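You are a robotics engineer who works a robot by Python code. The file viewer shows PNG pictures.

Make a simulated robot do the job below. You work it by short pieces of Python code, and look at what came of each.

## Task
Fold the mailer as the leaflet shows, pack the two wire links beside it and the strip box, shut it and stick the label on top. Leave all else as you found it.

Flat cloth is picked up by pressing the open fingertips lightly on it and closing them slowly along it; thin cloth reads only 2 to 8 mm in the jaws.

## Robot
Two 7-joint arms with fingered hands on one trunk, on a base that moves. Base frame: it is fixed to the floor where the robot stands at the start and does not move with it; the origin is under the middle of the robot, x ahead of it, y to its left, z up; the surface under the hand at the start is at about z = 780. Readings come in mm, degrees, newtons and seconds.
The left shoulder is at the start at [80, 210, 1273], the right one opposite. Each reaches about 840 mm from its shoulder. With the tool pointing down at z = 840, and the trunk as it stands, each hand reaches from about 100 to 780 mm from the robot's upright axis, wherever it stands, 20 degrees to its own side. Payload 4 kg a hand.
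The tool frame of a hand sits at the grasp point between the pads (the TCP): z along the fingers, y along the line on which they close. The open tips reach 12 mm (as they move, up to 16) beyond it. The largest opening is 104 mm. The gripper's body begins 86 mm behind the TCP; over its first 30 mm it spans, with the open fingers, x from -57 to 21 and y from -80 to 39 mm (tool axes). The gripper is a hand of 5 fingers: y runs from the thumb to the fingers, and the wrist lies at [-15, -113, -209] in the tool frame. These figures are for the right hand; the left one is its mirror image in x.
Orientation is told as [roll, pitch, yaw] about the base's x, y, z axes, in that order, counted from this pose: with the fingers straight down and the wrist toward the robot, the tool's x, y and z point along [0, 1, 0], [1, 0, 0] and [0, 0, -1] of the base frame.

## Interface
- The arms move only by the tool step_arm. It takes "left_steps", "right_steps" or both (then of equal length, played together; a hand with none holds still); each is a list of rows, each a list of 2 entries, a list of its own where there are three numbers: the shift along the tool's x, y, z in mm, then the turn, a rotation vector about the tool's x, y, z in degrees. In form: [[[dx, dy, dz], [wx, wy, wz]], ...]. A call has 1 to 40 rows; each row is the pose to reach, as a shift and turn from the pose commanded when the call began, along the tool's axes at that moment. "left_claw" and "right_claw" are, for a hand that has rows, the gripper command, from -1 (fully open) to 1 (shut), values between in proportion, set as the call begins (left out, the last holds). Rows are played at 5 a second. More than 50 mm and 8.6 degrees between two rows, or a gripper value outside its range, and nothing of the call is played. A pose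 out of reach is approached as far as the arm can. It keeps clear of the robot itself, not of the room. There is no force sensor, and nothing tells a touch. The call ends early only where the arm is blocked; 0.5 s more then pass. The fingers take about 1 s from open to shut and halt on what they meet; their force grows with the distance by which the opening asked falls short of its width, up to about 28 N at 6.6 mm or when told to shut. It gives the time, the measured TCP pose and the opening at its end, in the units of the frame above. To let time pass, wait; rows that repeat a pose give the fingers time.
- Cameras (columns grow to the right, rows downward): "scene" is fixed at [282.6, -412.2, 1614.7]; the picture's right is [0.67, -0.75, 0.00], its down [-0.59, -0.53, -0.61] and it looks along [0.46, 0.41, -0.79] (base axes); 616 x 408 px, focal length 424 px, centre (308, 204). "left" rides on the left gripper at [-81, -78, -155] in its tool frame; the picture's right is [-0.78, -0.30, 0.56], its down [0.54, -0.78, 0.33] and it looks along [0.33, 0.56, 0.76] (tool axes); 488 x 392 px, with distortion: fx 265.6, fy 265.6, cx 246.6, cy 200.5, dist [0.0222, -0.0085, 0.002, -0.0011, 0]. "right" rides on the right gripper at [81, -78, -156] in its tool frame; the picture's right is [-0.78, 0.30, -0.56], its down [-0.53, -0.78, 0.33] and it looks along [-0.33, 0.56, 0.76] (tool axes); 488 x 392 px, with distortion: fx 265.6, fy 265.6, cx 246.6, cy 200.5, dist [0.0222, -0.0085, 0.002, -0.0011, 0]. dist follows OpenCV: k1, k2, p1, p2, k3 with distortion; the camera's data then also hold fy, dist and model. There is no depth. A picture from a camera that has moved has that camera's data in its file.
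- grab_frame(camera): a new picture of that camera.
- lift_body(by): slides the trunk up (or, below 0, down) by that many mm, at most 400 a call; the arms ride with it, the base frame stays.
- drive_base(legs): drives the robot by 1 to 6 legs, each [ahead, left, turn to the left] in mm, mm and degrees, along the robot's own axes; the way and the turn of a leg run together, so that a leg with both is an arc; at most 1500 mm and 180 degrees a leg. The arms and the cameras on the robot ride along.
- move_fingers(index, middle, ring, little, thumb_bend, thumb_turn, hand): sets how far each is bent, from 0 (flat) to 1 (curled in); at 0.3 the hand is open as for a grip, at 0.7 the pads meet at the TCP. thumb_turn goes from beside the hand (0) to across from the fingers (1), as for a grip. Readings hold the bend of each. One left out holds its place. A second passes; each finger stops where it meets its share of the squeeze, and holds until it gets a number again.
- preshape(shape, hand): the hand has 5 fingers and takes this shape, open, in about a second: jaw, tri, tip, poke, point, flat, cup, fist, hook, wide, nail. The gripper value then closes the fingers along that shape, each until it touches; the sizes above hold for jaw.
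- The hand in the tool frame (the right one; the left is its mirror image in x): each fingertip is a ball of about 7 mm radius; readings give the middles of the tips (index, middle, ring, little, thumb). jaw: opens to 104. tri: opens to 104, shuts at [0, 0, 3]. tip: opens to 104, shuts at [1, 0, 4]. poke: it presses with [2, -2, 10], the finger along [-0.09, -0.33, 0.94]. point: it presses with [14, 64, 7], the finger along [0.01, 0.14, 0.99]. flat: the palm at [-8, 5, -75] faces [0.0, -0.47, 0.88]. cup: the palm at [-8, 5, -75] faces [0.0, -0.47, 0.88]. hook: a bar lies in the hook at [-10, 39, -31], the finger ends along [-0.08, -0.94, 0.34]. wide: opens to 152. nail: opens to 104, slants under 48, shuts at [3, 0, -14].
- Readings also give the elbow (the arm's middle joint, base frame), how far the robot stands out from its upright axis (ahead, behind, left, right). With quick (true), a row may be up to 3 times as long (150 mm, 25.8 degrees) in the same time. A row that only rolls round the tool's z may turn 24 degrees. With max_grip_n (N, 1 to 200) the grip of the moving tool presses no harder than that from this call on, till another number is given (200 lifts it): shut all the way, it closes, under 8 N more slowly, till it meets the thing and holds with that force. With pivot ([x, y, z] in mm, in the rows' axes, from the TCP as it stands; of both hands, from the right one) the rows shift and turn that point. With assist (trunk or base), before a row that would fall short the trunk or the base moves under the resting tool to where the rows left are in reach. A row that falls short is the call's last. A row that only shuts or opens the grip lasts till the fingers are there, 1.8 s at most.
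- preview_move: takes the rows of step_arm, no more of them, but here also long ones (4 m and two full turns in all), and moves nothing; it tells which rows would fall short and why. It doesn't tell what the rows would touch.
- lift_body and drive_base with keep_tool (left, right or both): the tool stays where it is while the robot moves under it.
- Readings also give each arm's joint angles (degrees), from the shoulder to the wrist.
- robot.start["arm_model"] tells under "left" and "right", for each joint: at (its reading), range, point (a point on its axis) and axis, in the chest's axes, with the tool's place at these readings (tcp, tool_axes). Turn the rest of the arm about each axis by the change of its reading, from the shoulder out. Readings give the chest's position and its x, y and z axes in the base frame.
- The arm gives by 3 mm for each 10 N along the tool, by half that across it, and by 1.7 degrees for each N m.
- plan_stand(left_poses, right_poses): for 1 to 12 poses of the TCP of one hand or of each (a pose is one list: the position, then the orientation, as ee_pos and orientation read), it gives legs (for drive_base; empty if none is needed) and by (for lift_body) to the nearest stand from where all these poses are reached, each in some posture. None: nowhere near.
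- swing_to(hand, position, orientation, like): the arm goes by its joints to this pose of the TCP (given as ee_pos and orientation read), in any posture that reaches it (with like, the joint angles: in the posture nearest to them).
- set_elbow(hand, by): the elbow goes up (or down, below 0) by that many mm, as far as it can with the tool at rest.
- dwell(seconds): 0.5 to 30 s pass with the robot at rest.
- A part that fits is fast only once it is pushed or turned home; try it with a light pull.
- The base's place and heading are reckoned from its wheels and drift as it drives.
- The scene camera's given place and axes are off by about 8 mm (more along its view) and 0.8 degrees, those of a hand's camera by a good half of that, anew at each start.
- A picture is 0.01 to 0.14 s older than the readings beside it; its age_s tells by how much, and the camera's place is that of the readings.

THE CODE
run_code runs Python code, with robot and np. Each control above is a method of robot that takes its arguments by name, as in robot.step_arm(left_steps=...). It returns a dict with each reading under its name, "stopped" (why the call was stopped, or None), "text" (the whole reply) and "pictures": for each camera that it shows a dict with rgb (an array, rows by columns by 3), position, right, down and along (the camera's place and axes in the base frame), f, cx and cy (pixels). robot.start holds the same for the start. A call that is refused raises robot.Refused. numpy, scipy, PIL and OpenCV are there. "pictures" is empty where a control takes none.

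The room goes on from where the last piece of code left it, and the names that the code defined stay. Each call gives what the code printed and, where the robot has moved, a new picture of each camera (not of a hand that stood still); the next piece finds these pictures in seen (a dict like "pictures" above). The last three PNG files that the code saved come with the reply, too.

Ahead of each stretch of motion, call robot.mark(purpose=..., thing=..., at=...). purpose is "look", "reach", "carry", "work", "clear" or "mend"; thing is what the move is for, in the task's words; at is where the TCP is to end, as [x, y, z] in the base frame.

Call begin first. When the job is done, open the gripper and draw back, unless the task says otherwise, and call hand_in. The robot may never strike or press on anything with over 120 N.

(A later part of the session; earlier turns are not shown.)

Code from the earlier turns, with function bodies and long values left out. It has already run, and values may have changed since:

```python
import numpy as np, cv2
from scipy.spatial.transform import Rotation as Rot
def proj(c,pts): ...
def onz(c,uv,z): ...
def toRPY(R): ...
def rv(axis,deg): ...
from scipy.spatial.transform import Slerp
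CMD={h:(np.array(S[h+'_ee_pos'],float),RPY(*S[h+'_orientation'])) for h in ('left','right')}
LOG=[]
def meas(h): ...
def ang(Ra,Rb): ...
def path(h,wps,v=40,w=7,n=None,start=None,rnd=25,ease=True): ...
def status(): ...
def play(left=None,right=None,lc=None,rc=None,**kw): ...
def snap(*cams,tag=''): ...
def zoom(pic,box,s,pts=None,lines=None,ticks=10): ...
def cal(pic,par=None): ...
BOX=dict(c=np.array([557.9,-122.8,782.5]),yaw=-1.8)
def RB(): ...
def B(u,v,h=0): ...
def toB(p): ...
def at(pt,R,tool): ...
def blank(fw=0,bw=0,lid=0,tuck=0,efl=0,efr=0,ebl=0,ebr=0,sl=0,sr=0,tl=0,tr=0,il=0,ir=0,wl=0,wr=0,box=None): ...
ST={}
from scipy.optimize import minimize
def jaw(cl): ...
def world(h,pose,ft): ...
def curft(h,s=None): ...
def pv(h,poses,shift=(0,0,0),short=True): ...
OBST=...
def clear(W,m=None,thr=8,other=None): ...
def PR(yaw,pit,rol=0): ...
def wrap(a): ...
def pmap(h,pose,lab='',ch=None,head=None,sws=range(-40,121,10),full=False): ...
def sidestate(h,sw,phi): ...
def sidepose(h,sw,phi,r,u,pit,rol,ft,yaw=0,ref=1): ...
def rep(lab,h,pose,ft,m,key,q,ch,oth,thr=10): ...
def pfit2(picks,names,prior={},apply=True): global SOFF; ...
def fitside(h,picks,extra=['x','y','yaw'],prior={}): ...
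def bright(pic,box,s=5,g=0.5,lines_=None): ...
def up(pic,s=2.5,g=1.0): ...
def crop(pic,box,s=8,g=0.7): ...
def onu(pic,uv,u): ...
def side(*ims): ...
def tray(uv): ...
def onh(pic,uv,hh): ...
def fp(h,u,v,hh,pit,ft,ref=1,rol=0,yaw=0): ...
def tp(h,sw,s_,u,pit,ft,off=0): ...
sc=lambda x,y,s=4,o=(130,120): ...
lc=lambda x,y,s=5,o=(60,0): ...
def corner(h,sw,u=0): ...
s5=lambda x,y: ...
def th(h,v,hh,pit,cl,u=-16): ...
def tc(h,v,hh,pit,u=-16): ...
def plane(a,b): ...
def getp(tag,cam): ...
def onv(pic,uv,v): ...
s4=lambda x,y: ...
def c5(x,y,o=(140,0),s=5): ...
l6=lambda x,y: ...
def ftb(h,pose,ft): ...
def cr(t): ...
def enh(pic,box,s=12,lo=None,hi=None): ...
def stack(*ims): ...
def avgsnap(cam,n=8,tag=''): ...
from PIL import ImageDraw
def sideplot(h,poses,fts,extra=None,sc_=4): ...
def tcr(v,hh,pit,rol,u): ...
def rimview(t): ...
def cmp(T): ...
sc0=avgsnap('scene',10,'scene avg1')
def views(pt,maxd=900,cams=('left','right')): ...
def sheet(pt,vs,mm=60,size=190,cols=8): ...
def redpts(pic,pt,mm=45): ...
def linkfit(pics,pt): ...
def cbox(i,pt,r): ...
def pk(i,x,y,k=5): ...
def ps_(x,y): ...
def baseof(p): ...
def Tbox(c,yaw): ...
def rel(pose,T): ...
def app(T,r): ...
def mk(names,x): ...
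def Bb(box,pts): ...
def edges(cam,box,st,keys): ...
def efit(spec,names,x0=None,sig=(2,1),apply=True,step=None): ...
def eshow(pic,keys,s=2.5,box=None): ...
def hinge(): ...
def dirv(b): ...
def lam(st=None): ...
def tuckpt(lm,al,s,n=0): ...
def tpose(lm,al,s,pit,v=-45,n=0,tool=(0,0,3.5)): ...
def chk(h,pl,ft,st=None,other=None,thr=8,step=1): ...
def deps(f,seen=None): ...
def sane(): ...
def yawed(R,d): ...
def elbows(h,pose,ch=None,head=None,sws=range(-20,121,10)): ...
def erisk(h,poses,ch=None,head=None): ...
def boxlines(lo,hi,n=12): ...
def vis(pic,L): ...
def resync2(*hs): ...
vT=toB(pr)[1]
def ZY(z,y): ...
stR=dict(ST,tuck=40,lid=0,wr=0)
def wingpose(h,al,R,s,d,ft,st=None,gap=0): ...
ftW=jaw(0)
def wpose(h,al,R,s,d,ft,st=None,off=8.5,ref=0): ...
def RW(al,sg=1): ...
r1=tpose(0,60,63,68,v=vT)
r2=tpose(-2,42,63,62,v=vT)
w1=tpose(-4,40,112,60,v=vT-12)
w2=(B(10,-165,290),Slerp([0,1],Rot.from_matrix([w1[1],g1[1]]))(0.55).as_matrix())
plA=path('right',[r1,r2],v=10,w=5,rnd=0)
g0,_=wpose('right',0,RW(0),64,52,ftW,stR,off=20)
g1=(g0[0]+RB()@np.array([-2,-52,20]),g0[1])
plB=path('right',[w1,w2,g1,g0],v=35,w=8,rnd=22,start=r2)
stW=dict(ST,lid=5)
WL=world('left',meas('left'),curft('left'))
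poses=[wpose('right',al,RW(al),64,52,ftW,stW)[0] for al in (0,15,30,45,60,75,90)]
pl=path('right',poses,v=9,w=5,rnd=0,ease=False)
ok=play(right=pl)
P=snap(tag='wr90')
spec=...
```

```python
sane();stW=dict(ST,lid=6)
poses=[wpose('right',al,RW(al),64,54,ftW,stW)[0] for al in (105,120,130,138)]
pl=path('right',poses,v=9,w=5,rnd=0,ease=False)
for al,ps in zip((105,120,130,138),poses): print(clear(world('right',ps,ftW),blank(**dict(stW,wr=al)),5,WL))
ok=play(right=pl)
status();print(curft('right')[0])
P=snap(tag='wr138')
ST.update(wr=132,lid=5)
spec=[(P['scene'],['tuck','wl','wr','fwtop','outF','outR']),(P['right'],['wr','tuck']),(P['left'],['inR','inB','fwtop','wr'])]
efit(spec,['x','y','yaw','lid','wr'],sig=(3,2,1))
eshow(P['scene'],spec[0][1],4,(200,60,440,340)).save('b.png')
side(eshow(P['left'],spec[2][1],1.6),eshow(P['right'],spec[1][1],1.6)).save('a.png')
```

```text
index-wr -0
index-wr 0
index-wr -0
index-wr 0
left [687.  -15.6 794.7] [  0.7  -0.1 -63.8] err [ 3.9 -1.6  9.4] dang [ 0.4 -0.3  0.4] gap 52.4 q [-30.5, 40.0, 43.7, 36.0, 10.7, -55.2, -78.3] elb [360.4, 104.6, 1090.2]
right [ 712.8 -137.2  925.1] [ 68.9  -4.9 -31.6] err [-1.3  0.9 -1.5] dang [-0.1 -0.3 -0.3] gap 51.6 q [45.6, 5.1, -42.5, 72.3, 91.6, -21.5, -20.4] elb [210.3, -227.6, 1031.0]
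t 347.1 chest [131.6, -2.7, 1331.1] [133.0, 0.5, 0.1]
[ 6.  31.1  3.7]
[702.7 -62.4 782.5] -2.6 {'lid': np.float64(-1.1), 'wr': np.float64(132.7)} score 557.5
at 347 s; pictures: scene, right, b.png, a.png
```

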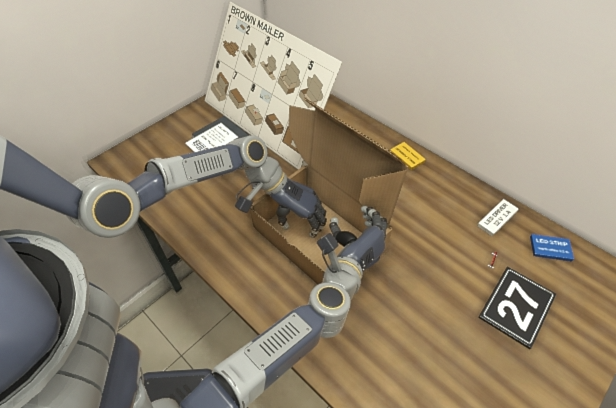

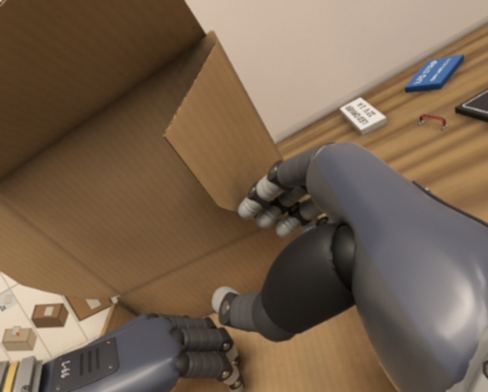

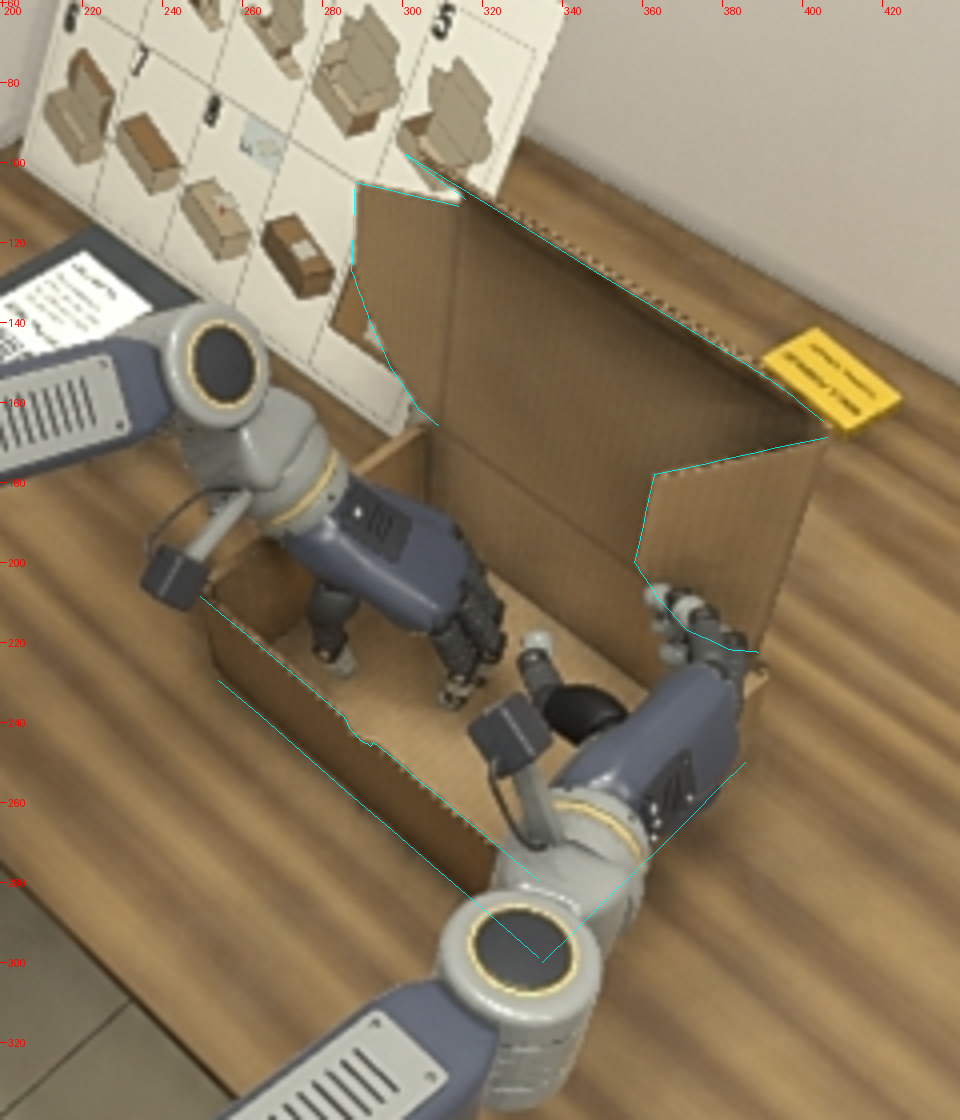

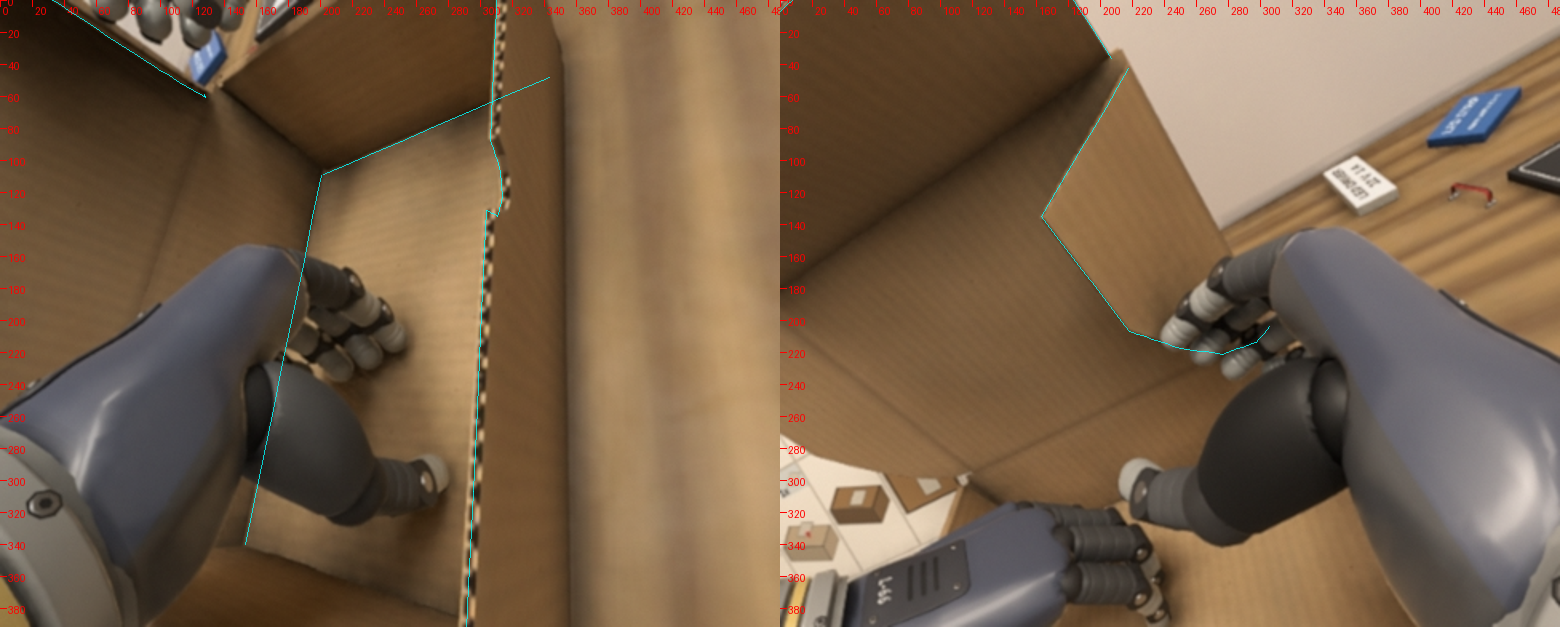

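```python
sane();stW=dict(ST,lid=-2)
fw_=[wpose('right',143,RW(143),62,56,ftW,stW)[0]]
stW=dict(ST,lid=0)
bk=[wpose('right',al,RW(al),64,54,ftW,stW)[0] for al in (125,105,90,72)]
pl=path('right',fw_,v=5,n=2,ease=False);pl+=[pl[-1]];pl+=path('right',bk,v=13,w=5,rnd=0,start=pl[-1],ease=False)
print(len(pl))
ok=play(right=pl)
status()
P=snap(tag='wr rest')
ST.update(wr=95,lid=0)
spec=[(P['scene'],['tuck','wl','wr','fwtop','outF','outR']),(P['right'],['wr','tuck']),(P['left'],['inR','inB','fwtop','wr'])]
efit(spec,['x','y','yaw','lid','wr'],sig=(3,2,1))
eshow(P['scene'],spec[0][1],4,(200,60,440,340)).save('b.png')
side(eshow(P['left'],spec[2][1],1.6),eshow(P['right'],spec[1][1],1.6)).save('a.png')
```

```text
10
left [686.7 -15.8 794.3] [  0.6  -0.2 -63.9] err [ 3.6 -1.8  9. ] dang [ 0.3 -0.2  0.3] gap 52.3 q [-30.5, 40.0, 43.7, 36.1, 10.7, -55.3, -78.3] elb [360.4, 106.3, 1089.9]
right [ 713.4 -201.4  932.3] [ 68.   -2.9 -26.5] err [-0.4 -0.3 -0.2] dang [ 0.1 -0.1 -0.2] gap 52.3 q [54.0, 12.0, -42.0, 69.0, 88.1, -36.8, -15.2] elb [226.9, -257.5, 1032.9]
t 349.6 chest [132.0, -3.1, 1331.1] [133.0, 0.5, 0.1]
[702.6 -63.9 782.5] -2.7 {'lid': np.float64(-1.6), 'wr': np.float64(95.7)} score 544.4
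at 350 s; pictures: scene, right, b.png, a.png
```

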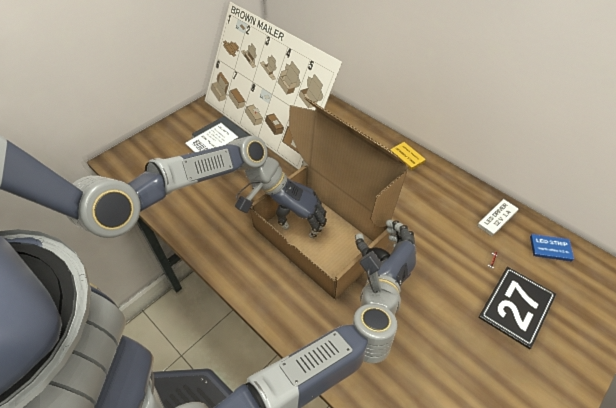

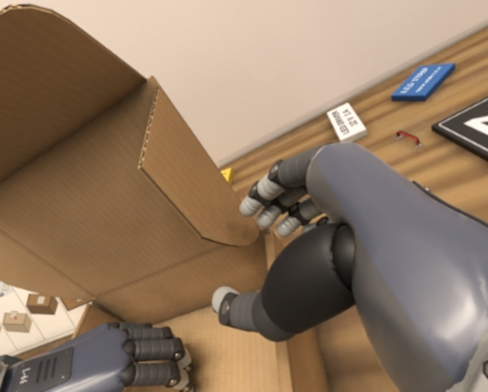

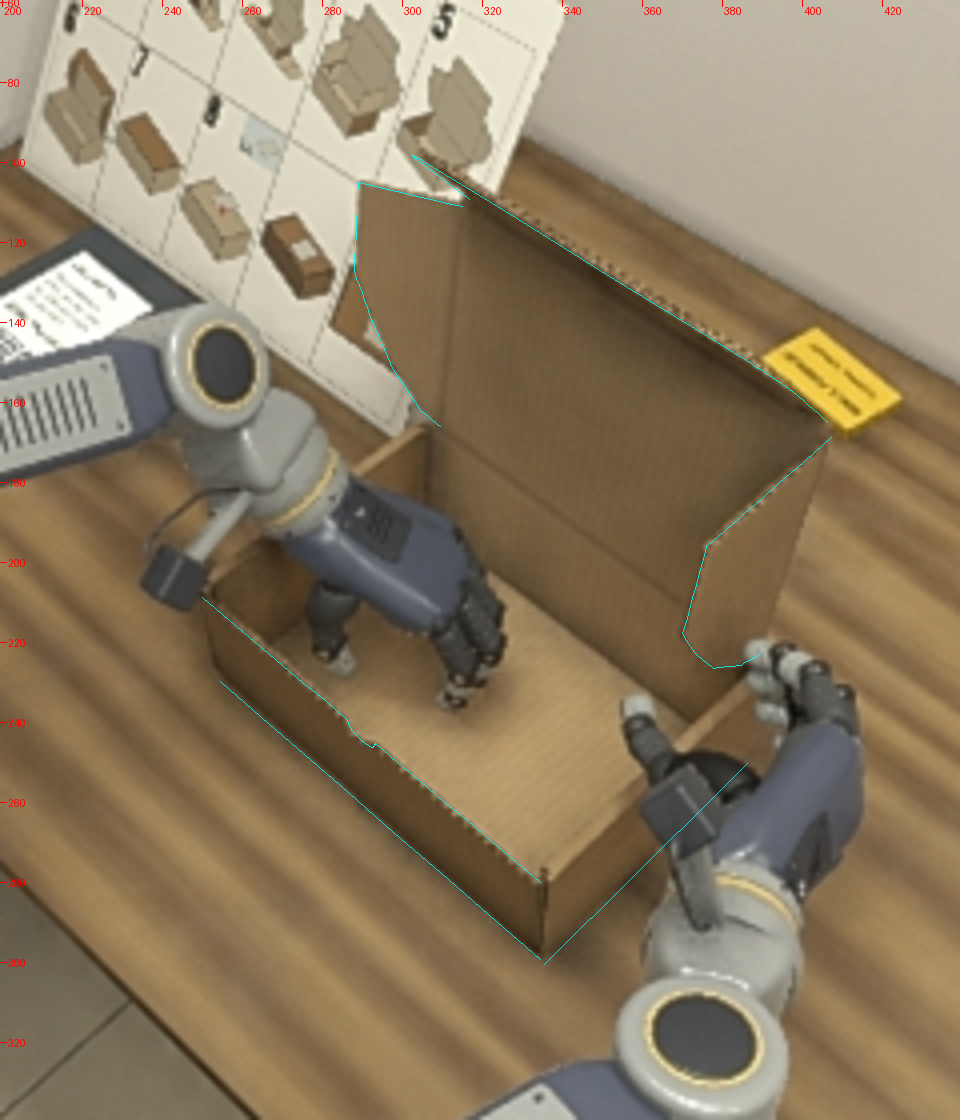

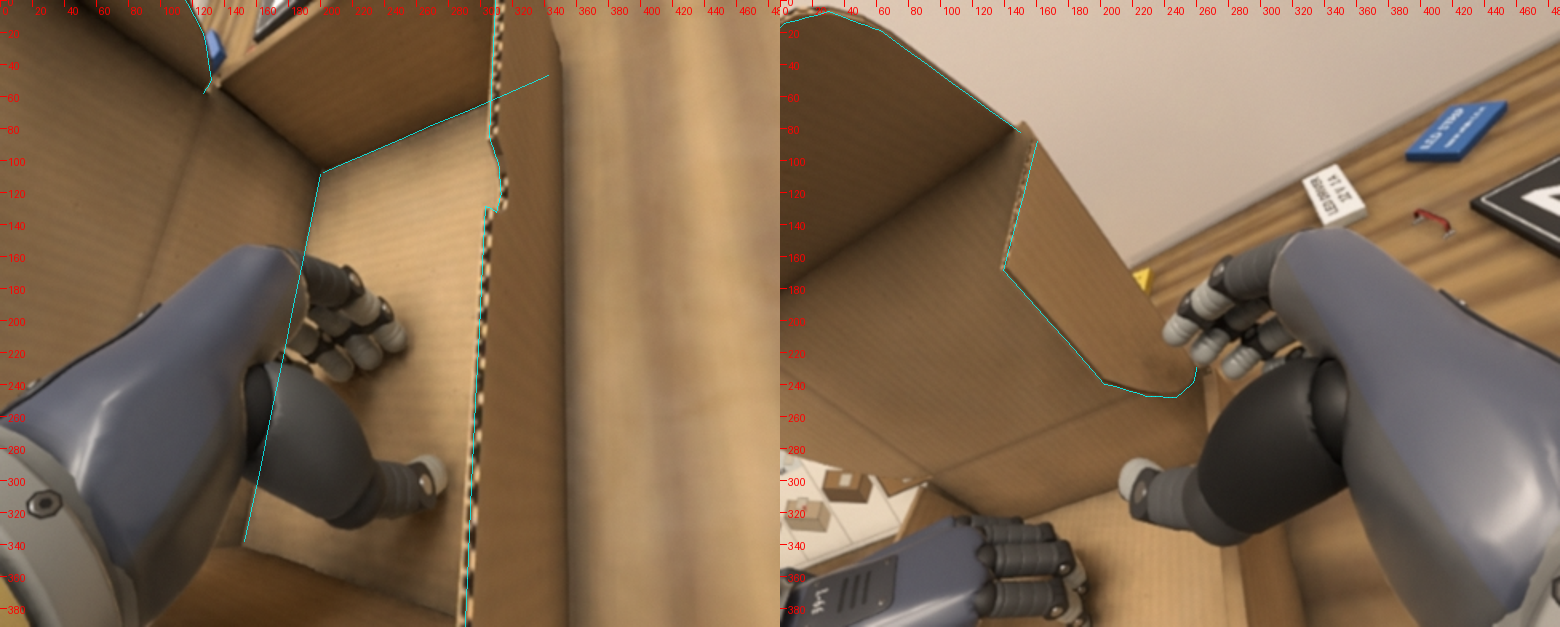

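```python
ids=[i for i in (88,89,91,92,94,97,100,242,244,77,80) ]
ims=[]
for i in ids[:12]:
    im=up(LOG[i],0.8,0.7); ImageDraw.Draw(im).text((2,2),'%d %s'%(i,np.round(LOG[i]['position'])),fill='red'); ims.append(im)
stack(side(*ims[:4]),side(*ims[4:8]),side(*ims[8:])).save('a.png')
rs=[getp(t,'right') for t in ('at wr','wr90','wr138','wr rest')]
L1=linkfit(rs+[LOG[20],LOG[43],LOG[32]],(918,-398,795))
def cr2(pic,pt,r,s):
    uv=proj(cal(pic),np.array(pt,float));u,v=int(uv[0]),int(uv[1]);return crop(pic,(u-r,v-r,u+r,v+r),s,0.8)
stack(side(*[cr2(p,L1,22,8) for p in rs]),side(*[cr2(p,(1040,-485,790),44,4) for p in rs])).save('b.png')
```

```text
[ 922.2 -398.8  792.9] [[2.3, 0.9], [1.4, -0.5], [0.2, -0.3], [1.8, 0.6], [-1.1, 1.6], [-0.5, -0.7], [-0.8, 0.6]]
   right [ 925.9 -397.3  792.9] len 41 dir 13
   right [ 923.5 -396.9  792.9] len 41 dir 12
   right [ 922.9 -398.1  792.9] len 43 dir 9
   right [ 926.1 -397.7  792.9] len 41 dir 11
   left [ 920.6 -401.6  792.9] len 41 dir 4
   left [ 919.2 -397.9  792.9] len 38 dir 12
   left [ 920.6 -399.8  792.9] len 34 dir 12
at 350 s; pictures: a.png, b.png
```

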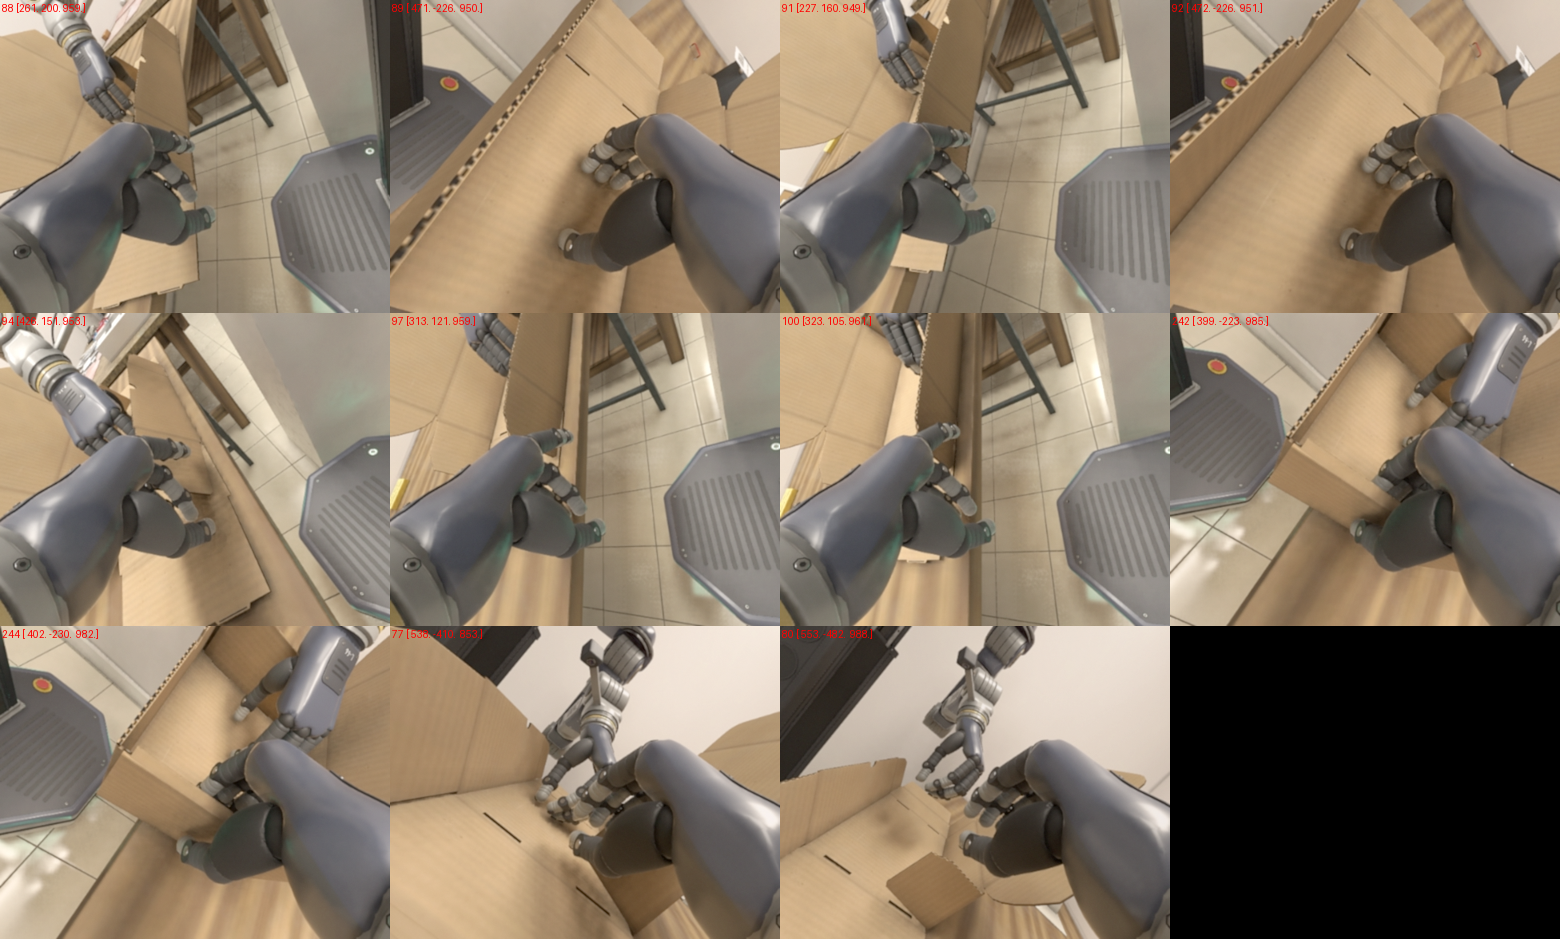

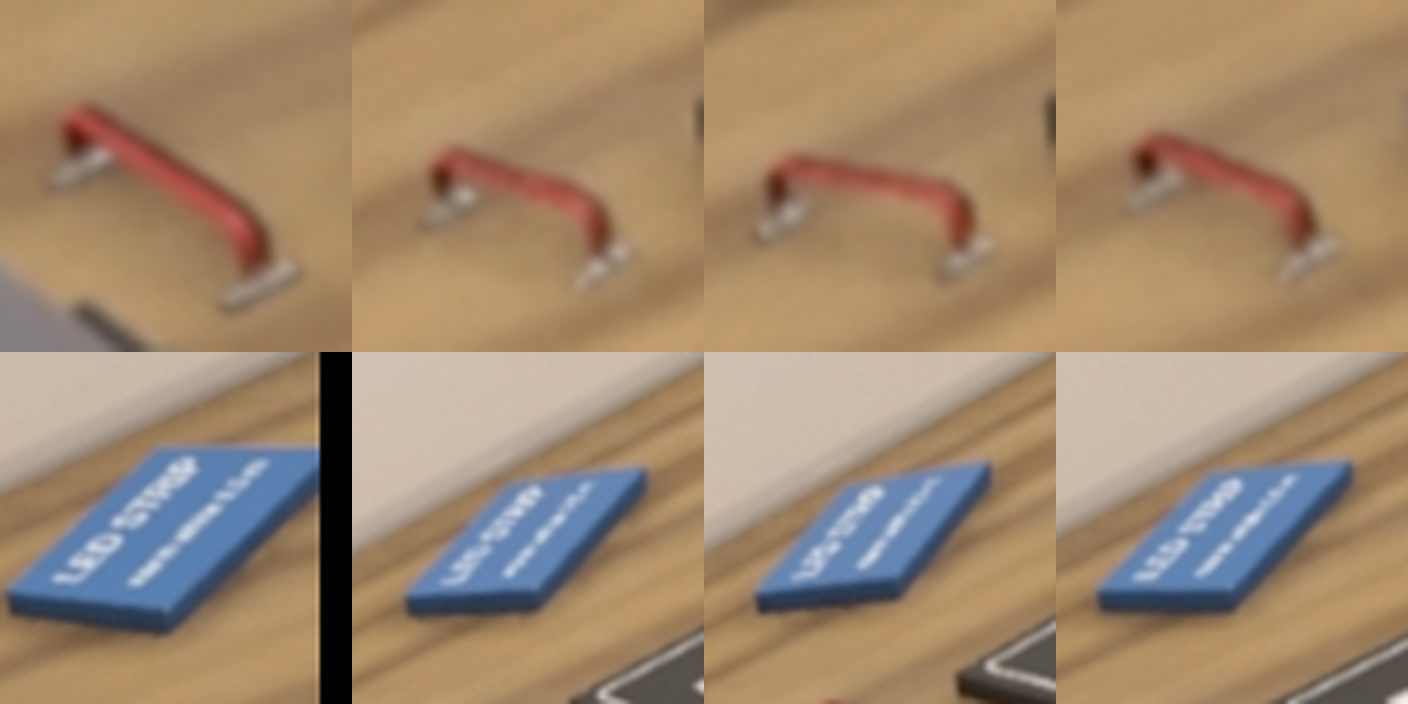

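```python
def cuboid(c,yaw,l,w,z0,z1):
    R=rv([0,0,1],yaw);q=np.array([[l/2,w/2,0],[l/2,-w/2,0],[-l/2,-w/2,0],[-l/2,w/2,0],[l/2,w/2,0]])@R.T+[c[0],c[1],0]
    return q+[0,0,z1],q+[0,0,z0]
def bluemask(pic):
    a=pic['rgb'].astype(float);return np.clip((a[...,2]-a[...,0])/(a[...,2]+a[...,0]+10)*6+0.9,0,1)
import cv2
def silfit(pics,x0,free):
    x0=np.array(x0,float);dat=[]
    for p in pics:
        c=cal(p);uv=proj(c,np.array([x0[0],x0[1],787.]));d=np.linalg.norm(np.array([x0[0],x0[1],787.])-c['position']);r=int(62*c['f']/d*1.3)
        u0,v0=max(0,int(uv[0])-r),max(0,int(uv[1])-r);M=bluemask(p)[v0:int(uv[1])+r,u0:int(uv[0])+r];dat.append((c,u0,v0,M))
    def f(y):
        x=x0.copy();x[free]=y;t,b=cuboid(x[:2],x[2],x[3],x[4],781,781+x[5]);e=0
        for c,u0,v0,M in dat:
            uv=proj(c,np.vstack([t,b]))-[u0,v0];hull=cv2.convexHull(((uv+.5)*4*16-8).astype(np.int32))
            im=np.zeros((M.shape[0]*4,M.shape[1]*4),np.uint8);cv2.fillConvexPoly(im,hull,255,cv2.LINE_AA,4)
            im=cv2.resize(im,M.shape[::-1],interpolation=cv2.INTER_AREA)/255.;e+=((im-M)**2).sum()
        return e
    y=minimize(f,x0[free],method='Nelder-Mead',options=dict(initial_simplex=np.vstack([x0[free],x0[free]+2*np.eye(len(free))]),maxfev=600,xatol=.1,fatol=.1)).x
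    x=x0.copy();x[free]=y;return np.round(x,1)
print('scene',silfit([sc0],[1040,-485,-58,85,55,11],[0,1,2,3,4]))
for p in rs[1:]: print('right',silfit([p],[1045,-485,-58,85,55,11],[0,1,2,5]))
c=cal(sc0)
print('plate',[np.round(onz(c,np.array(p)/2.5-.5,791)).tolist() for p in ((1270,668),(1389,735),(1326,866),(1198,789))])
print('driver',[np.round(onz(c,np.array(p)/2.5-.5,797)).tolist() for p in ((1196,560),(1260,498),(1296,522),(1233,584))])
print('back edge',[np.round(onz(c,np.array(p)/2.5-.5,781)).tolist() for p in ((1100,400),(1300,510),(1440,585),(1535,638))])
gS=(np.array([1040,-485,792.]),PR(-59,0,0));g1=(np.array([921,-398,797.]),PR(-78,0,0))
for (x,y,hd,z) in ((330,5,25,1240),(345,5,28,1260),(345,10,30,1250),(360,5,25,1260)):
    sh=np.array([x,y,z])+rv([0,0,1],hd)@np.array([77,-209,0]);W=gS[0]+gS[1]@np.array([-15,-113,-209]);print((x,y,hd,z),np.round(sh),round(np.linalg.norm(W-sh)))
print(robot.plan_stand(right_poses=[list(gS[0])+list(toRPY(gS[1])),list(g1[0])+list(toRPY(g1[1])),[700,-100,800,0,0,20]])['text'])
```

```text
scene [1042.7 -485.2  -58.1   84.3   56.6   11. ]
right [1044.4 -483.1  -57.8   85.    55.    10.5]
right [1046.6 -484.3  -57.5   85.    55.    10.6]
right [1047.7 -483.5  -58.    85.    55.    10.9]
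plate [[922.0, -433.0, 791.0], [928.0, -538.0, 791.0], [783.0, -546.0, 791.0], [775.0, -440.0, 791.0]]
driver [[981.0, -327.0, 797.0], [1093.0, -338.0, 797.0], [1088.0, -378.0, 797.0], [979.0, -366.0, 797.0]]
back edge [[1123.0, -142.0, 781.0], [1121.0, -374.0, 781.0], [1123.0, -514.0, 781.0], [1122.0, -601.0, 781.0]]
(330, 5, 25, 1240) [ 488. -152. 1240.] 590
(345, 5, 28, 1260) [ 511. -143. 1260.] 583
(345, 10, 30, 1250) [ 516. -132. 1250.] 580
(360, 5, 25, 1260) [ 518. -152. 1260.] 574
legs: [[300.0, -75.0, 0.0]]
by: -200.0
at 350 s; pictures: scene
```

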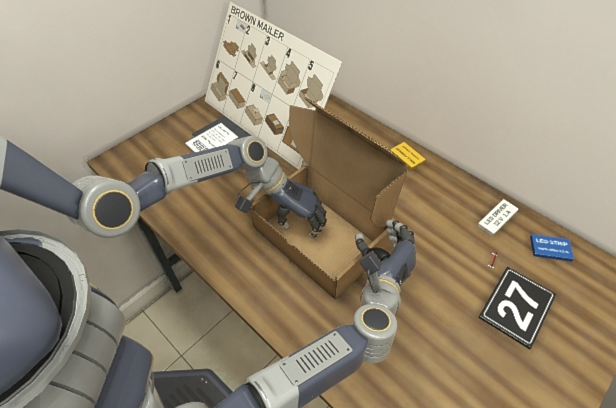

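```python
for i in (89,242,80,77): print(i,LOG[i]['S']['robot x, y, heading'],LOG[i]['S']['chest position'])
def robl(i,x,y,z0,z1):
    b=LOG[i]['S']['robot x, y, heading'];R=rv([0,0,1],b[2]);return np.linspace((x,y,z0),(x,y,z1),20)@R.T+[b[0],b[1],0]
ims=[]
for i,bx in ((89,(0,0,200,200)),(242,(0,0,200,200)),(80,(0,0,250,250))):
    L=vis(LOG[i],[robl(i,x,y,200,1200) for x,y in ((0,60),(50,60),(100,60))])
    ims.append(zoom(cal(LOG[i]),bx,2.5 if bx[2]==200 else 2,ticks=20,lines=L))
side(*ims).save('a.png')
```

```text
89 [241.4, -2.4, 0.3] [241.9, 0.1, 1283.7]
242 [126.8, 1.9, 0.3] [130.9, -2.2, 1226.3]
80 [241.4, -2.4, 0.3] [245.4, -1.2, 1282.1]
77 [241.4, -2.4, 0.3] [242.5, -0.2, 1173.5]
at 350 s; pictures: a.png
```

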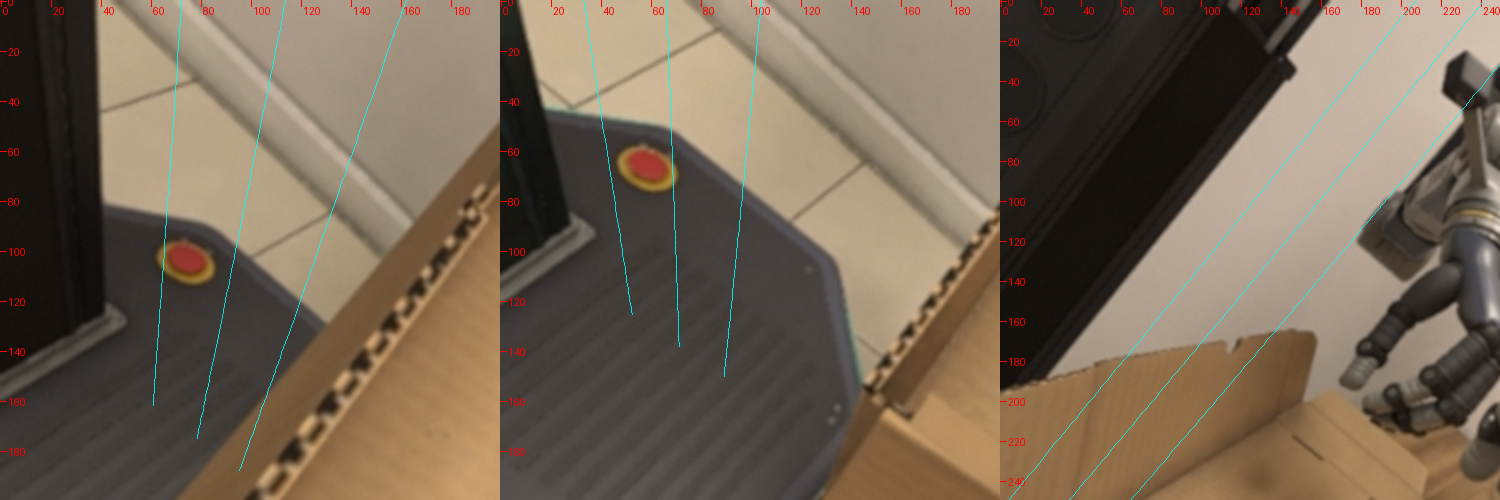

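```python
def foot(x,y,z): 
    t=np.linspace(0,2*np.pi,60);return np.c_[x+295*np.cos(t),y+295*np.sin(t),np.full(60,z)]
ims=[]
for i in (88,91,200,110,138,30):
    L=vis(LOG[i],[foot(410,2,0),foot(410,2,230)])
    im=zoom(cal(dict(LOG[i],rgb=(255*(LOG[i]['rgb']/255.)**0.7).astype(np.uint8))),(0,0,488,392),1.1,ticks=0,lines=L);ImageDraw.Draw(im).text((2,2),'%d %s'%(i,np.round(LOG[i]['position'])),fill='red');ims.append(im)
stack(side(*ims[:3]),side(*ims[3:])).save('a.png')
```

```text
at 350 s; pictures: a.png
```

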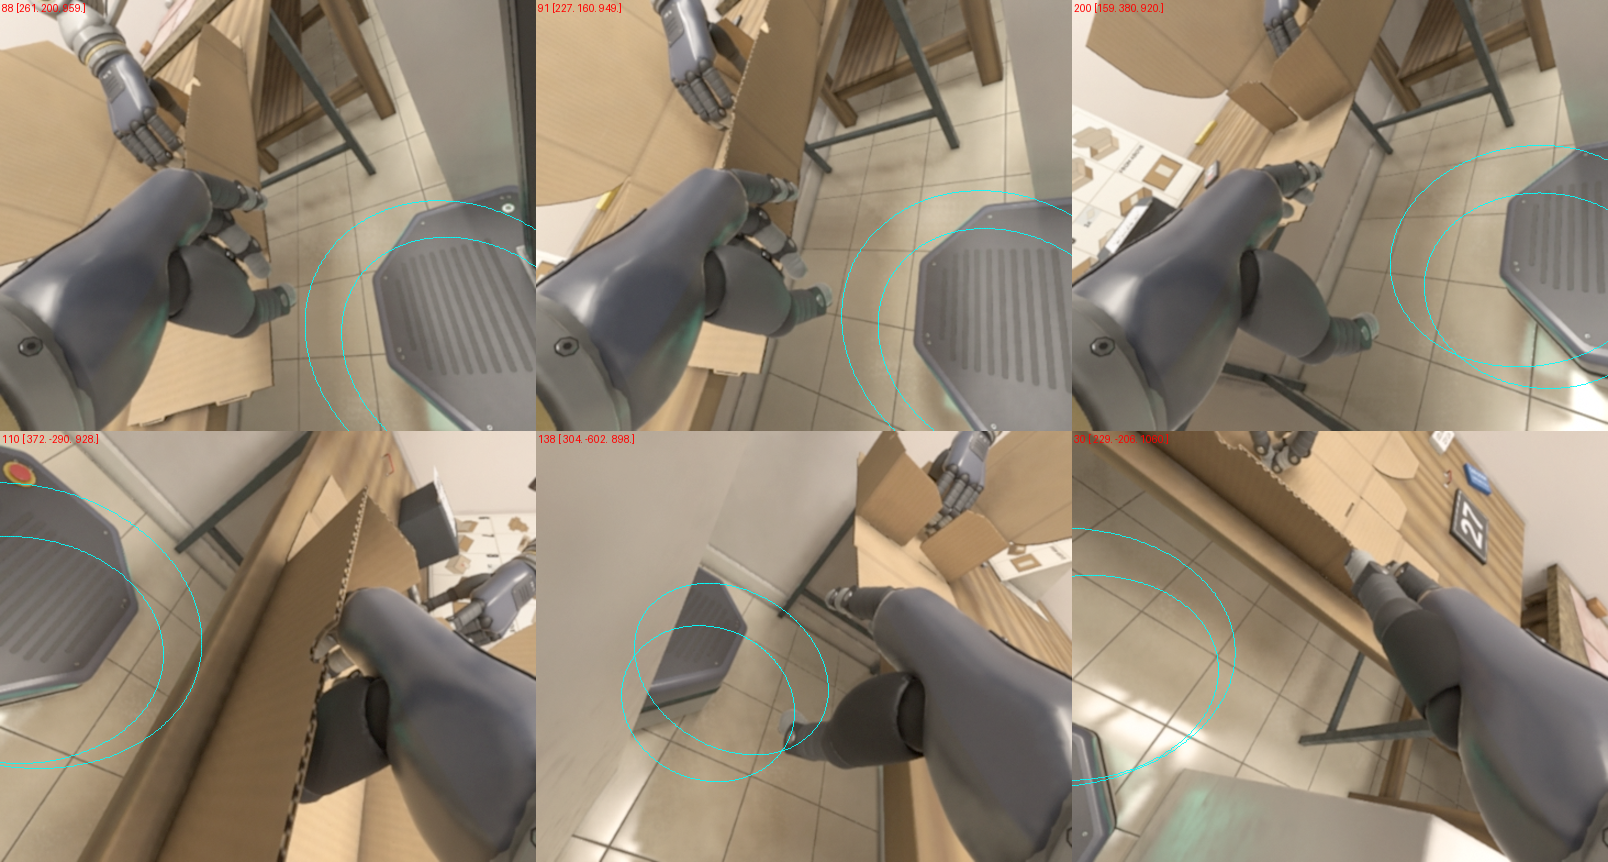

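```python
OBST['plate']=((775,-546,780),(928,-433,792));OBST['driver']=((979,-378,780),(1093,-327,798));OBST['backwall']=((1123,-900,0),(1300,700,2000))
def worst(h,pl,ft,st=None,other=None,skip=(),thr=10):
    """smallest clearances along a path, by pair"""
    m=blank(**(st or ST));best={}
    for i,ps in enumerate(pl):
        f=ft[min(i,len(ft)-1)] if isinstance(ft,list) else ft
        o=other[min(i,len(other)-1)] if isinstance(other,list) else other
        r=clear(world(h,ps,f),m,thr,o)
        for e in r.split(', '):
            if not e: continue
            k,d=e.rsplit(' ',1)
            if any(s in k for s in skip): continue
            if k not in best or float(d)<best[k][0]: best[k]=(float(d),i)
    return dict(sorted(best.items(),key=lambda x:x[1])[:10])
def pad(a,b):
    n=max(len(a),len(b));return a+[a[-1]]*(n-len(a)),b+[b[-1]]*(n-len(b))
sane()
hovL=(np.array([600,362,880.]),PR(40,0,0))
hovR=(np.array([795,-345,895.]),PR(-55,0,0))
RL=CMD['left'][1]
plL=path('left',[(B(-18,45,60),yawed(RL,4)),(B(-25,60,125),yawed(RL,18)),(np.array([620,230,925.]),PR(5,0,0)),hovL],v=40,w=8.2,rnd=25)
plR=path('right',[(CMD['right'][0]+[-8,-55,5],CMD['right'][1]),hovR],v=35,w=7,rnd=25,n=len(plL))
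print(len(plL),len(plR))
print(worst('left',plL,jaw(0.3),skip=('base','TABLE')),worst('right',plR,jaw(0.3)))
print(pv('left',plL),pv('right',plR),erisk('right',plR[::3]),erisk('left',plL[::3]))
for x,hd in ((133,0),(280,0),(350,11),(412,22)):
    ch=(x,0,1330);print(x,erisk('right',[hovR],ch,hd),erisk('left',[hovL],ch,hd))
pmap('right',hovR,'R',(412,0,1330),22);pmap('left',hovL,'L',(412,0,1330),22);pmap('right',(np.array([1045,-484,792.]),PR(-58,0,0)),'strip',(412,0,1330),22)
```

```text
17 17
{} {}
every row is in reach every row is in reach (96, 'cabinet', 20, [232.0, -296.0, 1044.0]) (90, 'wall', 100, [317.0, 475.0, 1245.0])
133 (241, 'cabinet', 20, [418.0, -269.0, 1121.0]) (87, 'wall', 100, [314.0, 478.0, 1241.0])
280 (197, 'cabinet', 20, [424.0, -291.0, 1049.0]) (60, 'wall', 120, [403.0, 505.0, 1286.0])
350 (200, 'cabinet', 30, [424.0, -307.0, 1056.0]) (48, 'wall', 120, [412.0, 517.0, 1277.0])
412 (219, 'cabinet', 40, [418.0, -275.0, 1091.0]) (46, 'wall', 120, [407.0, 519.0, 1271.0])
R [ 795. -345.  895.]
    q2q6 +- sw [-40, -30] best -40 [-58, 41, 136, 121, -20, -53, -12] [595, 13, 1091]
    q2q6 ++ sw [-40] best -40 [-58, 41, 136, 121, 160, 53, 168] [595, 13, 1091]
    q2q6 -- sw [-20, -10, 0, 10, 20, 30, 40, 50, 60, 70, 80] best 0 [53, -18, 0, 115, -16, -62, 26] [465, -106, 1052]
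L [600. 362. 880.]
    q2q6 -- sw [-40, -30, -20, -10, 0, 10, 20, 30, 40, 50, 60, 70, 80, 90] best -10 [31, -33, -8, 119, 0, -50, -8] [296, 82, 1088]
strip [1045. -484.  792.]
    q2q6 +- sw [-40, -30, -20, -10, 0, 10, 20, 30, 40, 50, 60, 70, 80, 90, 100, 110, 120] best 100 [71, 63, -116, 32, 50, -36, 80] [732, -361, 1179]
    q2q6 ++ sw [-40, -30, -20, -10, 0, 10, 60, 70, 80, 90, 100, 110, 120] best 100 [71, 63, -116, 32, -130, 36, -100] [732, -361, 1179]
at 350 s; pictures: scene
```

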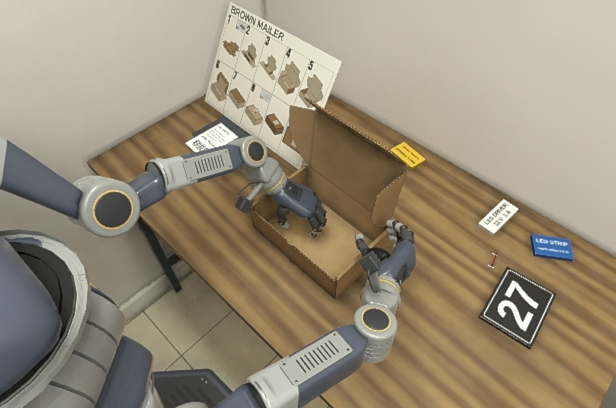

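```python
F=((412,0,1330),22)
def PB(yaw,pit=0,rol=0): return PR(yaw+BOX['yaw'],pit,rol)
tests=[('right','link1 pick',(np.array([922,-398,798.]),PR(-78,0,0))),
('right','link1 place',(B(-20,45,20),PB(10))),('right','link1 above',(B(-25,30,125),PB(10))),('right','link1 way',(B(-40,-170,125),PB(-20))),
('right','strip place',(B(0,-50,14),PB(20))),('right','strip above',(B(-20,-50,125),PB(20))),
('left','link2 pick',(np.array([617,375,798.]),PR(45,0,0))),('left','link2 place',(B(25,60,20),PB(-15))),('left','link2 above',(B(10,60,125),PB(-15)))]
for al in (0,70,141):
    tests.append(('left','wing%d'%al,wpose('left',al,ZY((0.28+0.22*al/141,-0.85,-0.38),(1,0.3,0)),64,52,ftW)[0]))
for h,n,ps in tests:
    pmap(h,ps,n,*F);print('     ',clear(world(h,ps,jaw(0.5 if 'link' in n else -1 if 'strip' in n else 0)),blank(**ST),8))
```

```text
link1 pick [ 922. -398.  798.]
    q2q6 +- sw [-40, -30, -20, -10, 0, 10, 20, 30, 40, 50, 60, 70, 80, 90, 100, 110, 120] best -30 [-13, 26, 80, 72, -55, -52, 53] [654, -101, 1051]
    q2q6 ++ sw [-40, -30, -20, -10, 0, 10, 20, 80, 90, 100, 110, 120] best -40 [-15, 32, 89, 72, 119, 48, -131] [676, -81, 1065]
    q2q6 -- sw [10, 20, 30, 40, 50, 60, 70, 80, 90, 100, 110] best 40 [-79, -24, 93, 73, -13, -72, 90] [589, -304, 1065]
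    q2q6 -+ sw [10, 20, 30, 90, 100, 110] best 20 [-86, -12, 115, 74, 154, 69, -101] [589, -243, 1041]
      index-TABLE 6, index-LINK1 -1, middle-TABLE 6, middle-PLATE 4, middle-LINK1 3, ring-PLATE 4, ring-LINK1 7, thumb-TABLE 6, thumb-LINK1 1
link1 place [685. -18. 802.]
    q2q6 -- sw [-40, -30, -20, -10, 0, 10, 20, 30] best 0 [-62, -31, 0, 104, -39, -68, 91] [544, -337, 1085]
    q2q6 -+ sw [-40, -30, -20, -10, 0, 10, 20, 30] best -30 [-21, -35, -16, 104, 133, 51, -109] [424, -294, 1096]
      index-base 8, middle-base 8, thumb-base 8
link1 above [679. -33. 908.]
    q2q6 -- sw [-40, -30, -20, -10, 0, 10, 20, 30] best 0 [-64, -37, 0, 126, -37, -82, 82] [550, -362, 1104]
    q2q6 -+ sw [-40, -30, -20, -10, 0, 10, 20, 30] best -10 [-50, -38, -6, 126, 141, 77, -105] [502, -355, 1105]
      
link1 way [ 655. -232.  908.]
    q2q6 -- sw [30, 40, 50, 60, 70, 80] best 40 [94, -57, 8, 130, 43, -56, -72] [482, 85, 1183]
    q2q6 -+ sw [30, 40, 50, 60, 70, 80] best 40 [94, -57, 8, 130, -137, 56, 108] [482, 85, 1183]
      
strip place [ 700. -114.  796.]
    q2q6 -- sw [-40, -30, -20, -10, 0, 10, 20, 30, 40, 50, 60, 70, 80, 90, 100, 110] best 0 [17, -47, 0, 107, 18, -24, -27] [329, -185, 1141]
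    q2q6 -+ sw [-40, -30, -20, -10, 0, 30, 40, 50, 60, 70, 80, 90, 100, 110] best -20 [39, -48, -3, 107, -146, 31, 122] [337, -98, 1143]
      index-base 2, index-TABLE2 6, middle-base 2, middle-TABLE2 4, ring-base 6, thumb-base 2, thumb-TABLE2 6
strip above [ 680. -113.  908.]
    q2q6 -- sw [-40, -30, -20, -10, 0, 10, 20, 30, 40, 50, 60] best 0 [7, -61, 0, 131, 2, -32, -3] [299, -237, 1204]
    q2q6 -+ sw [-40, -30, -20, 30, 40, 50, 60] best -20 [27, -62, -1, 131, -159, 36, 145] [290, -140, 1205]
      
link2 pick [617. 375. 798.]
    q2q6 -- sw [-40, -30, -20, -10, 0, 10, 20, 30, 40, 50, 60, 70, 80, 90, 100] best 0 [12, -26, -1, 100, -11, -38, 18] [281, 142, 1069]
    q2q6 -+ sw [30, 40, 50, 60, 70, 80] best 50 [-57, -38, 27, 101, 159, 49, -108] [244, 341, 1104]
      index-LINK2 -8, index-TABLE3 6, middle-LINK2 -4, middle-TABLE3 6, thumb-LINK2 -12, thumb-TABLE3 6
link2 place [730.  -5. 802.]
    q2q6 -- sw [-40, -30, -20, -10] best -10 [15, -4, -69, 84, -15, -47, 20] [373, 203, 1032]
    q2q6 +- sw [0, 10, 20, 30, 40, 50, 60, 70, 80, 90, 100, 110, 120] best 0 [-50, 1, -11, 82, -17, -49, 29] [394, 233, 1030]
    q2q6 ++ sw [120] best 120 [-22, 77, -143, 88, -161, 50, -55] [692, 226, 1242]
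      index-base 8, middle-base 8, middle-bw 5, ring-bw 5, thumb-base 8
link2 above [715.  -4. 908.]
    q2q6 -- sw [-40, -30, -20, -10] best -10 [15, -5, -71, 104, -14, -67, 16] [368, 200, 1033]
    q2q6 +- sw [0, 10, 20, 30, 40, 50, 60, 70, 80, 90, 100, 110, 120] best 0 [-51, 1, -12, 102, -14, -69, 24] [395, 233, 1030]
    q2q6 ++ sw [80, 90, 100, 110, 120] best 110 [-13, 86, -130, 108, -152, 61, -67] [698, 275, 1290]
      
wing0 [786. 101. 929.]
    q2q6 -- sw [-40, -30, -20, -10, 0, 10, 20, 30, 40, 50] best 0 [-11, -11, -2, 89, 76, -44, -14] [330, 212, 1039]
    q2q6 -+ sw [-40, -30, -20, -10, 0, 10, 20, 30, 40, 50] best -40 [66, -26, -47, 90, -122, 69, 153] [397, 77, 1068]
    q2q6 +- sw [30, 40, 50, 70, 80, 90, 100, 110] best 50 [80, 39, -131, 95, 132, -10, -30] [367, 392, 1083]
    q2q6 ++ sw [30, 40, 50, 60, 70, 80, 90, 100, 110] best 50 [80, 39, -131, 95, -48, 10, 150] [367, 392, 1083]
      index-wl -0, index-LEAFLET 0, middle-wl -0, middle-LEAFLET -7, ring-wl 5, ring-LEAFLET -1
wing70 [731.  74. 933.]
    q2q6 -- sw [-40, -30, -20, -10, 0, 10, 20, 30, 40, 50, 60] best 0 [-23, -25, -1, 97, 90, -26, -25] [260, 230, 1067]
    q2q6 -+ sw [-40, -30, -20, -10, 0, 10, 20, 30, 40, 50, 60] best 30 [-69, -30, 20, 97, -27, 6, 110] [294, 348, 1079]
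      
wing141 [736.  10. 932.]
    q2q6 -- sw [-40, -30, -20, 0] best -20 [-19, -24, -19, 93, 119, -9, -56] [264, 219, 1065]
    q2q6 -+ sw [-40, -30, -20, -10, 0, 10, 20, 30] best 0 [-53, -22, -1, 93, 60, 9, 15] [295, 293, 1059]
at 350 s; pictures: none, as the robot has not moved
```

```python
sane()
preL=(np.array([615,374,840.]),PR(45,0,0))
plL=path('left',[(B(-18,45,60),yawed(RL,4)),(B(-25,60,125),yawed(RL,18)),(np.array([610,230,920.]),PR(5,0,0)),(np.array([603,366,885.]),PR(38,0,0)),preL],v=40,w=8.2,rnd=25)
plR=path('right',[(CMD['right'][0]+[-8,-55,5],CMD['right'][1]),hovR],v=35,w=7,rnd=25,n=len(plL))
wl_=worst('left',plL,jaw(0.5),skip=('base','TABLE'),thr=25);wr_=worst('right',plR,jaw(0.5),thr=12)
print(len(plL),len(plR),wl_,wr_)
t1,t2=pv('left',plL),pv('right',plR);print(t1,t2)
if t1.startswith('every') and t2.startswith('every') and all(v[0]>4 for v in list(wl_.values())+list(wr_.values())):
    robot.mark(purpose='reach',thing='wire link by the label stand',at=[617,375,798])
    ok=play(left=plL,right=plR,lc=0.5,rc=0.55)
    status()
    P=snap(tag='pre link2')
    side(up(P['left'],1.6,0.8),up(P['right'],1.6,0.8)).save('a.png')
```

```text
18 18 {'index-LABEL': (20.0, 16)} {}
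every row is in reach every row is in reach
left [616.2 372.  840. ] [-0.1  0.  44.8] err [ 1.2 -2.   0. ] dang [-0.1 -0.1 -0.2] gap 26.2 q [-39.0, 19.3, 73.1, 81.1, -27.9, -51.0, 16.0] elb [272.8, 134.7, 1047.5]
right [ 795.  -343.6  895. ] [  0.2   0.1 -55.3] err [-0.   1.4  0. ] dang [ 0.2 -0.1 -0.3] gap 24.3 q [20.9, 51.2, -45.1, 38.9, -1.2, -66.3, 71.4] elb [418.8, -304.7, 1130.4]
t 354.4 chest [136.1, -0.8, 1331.0] [133.0, 0.5, 0.1]
at 354 s; pictures: scene, right, left, a.png
```

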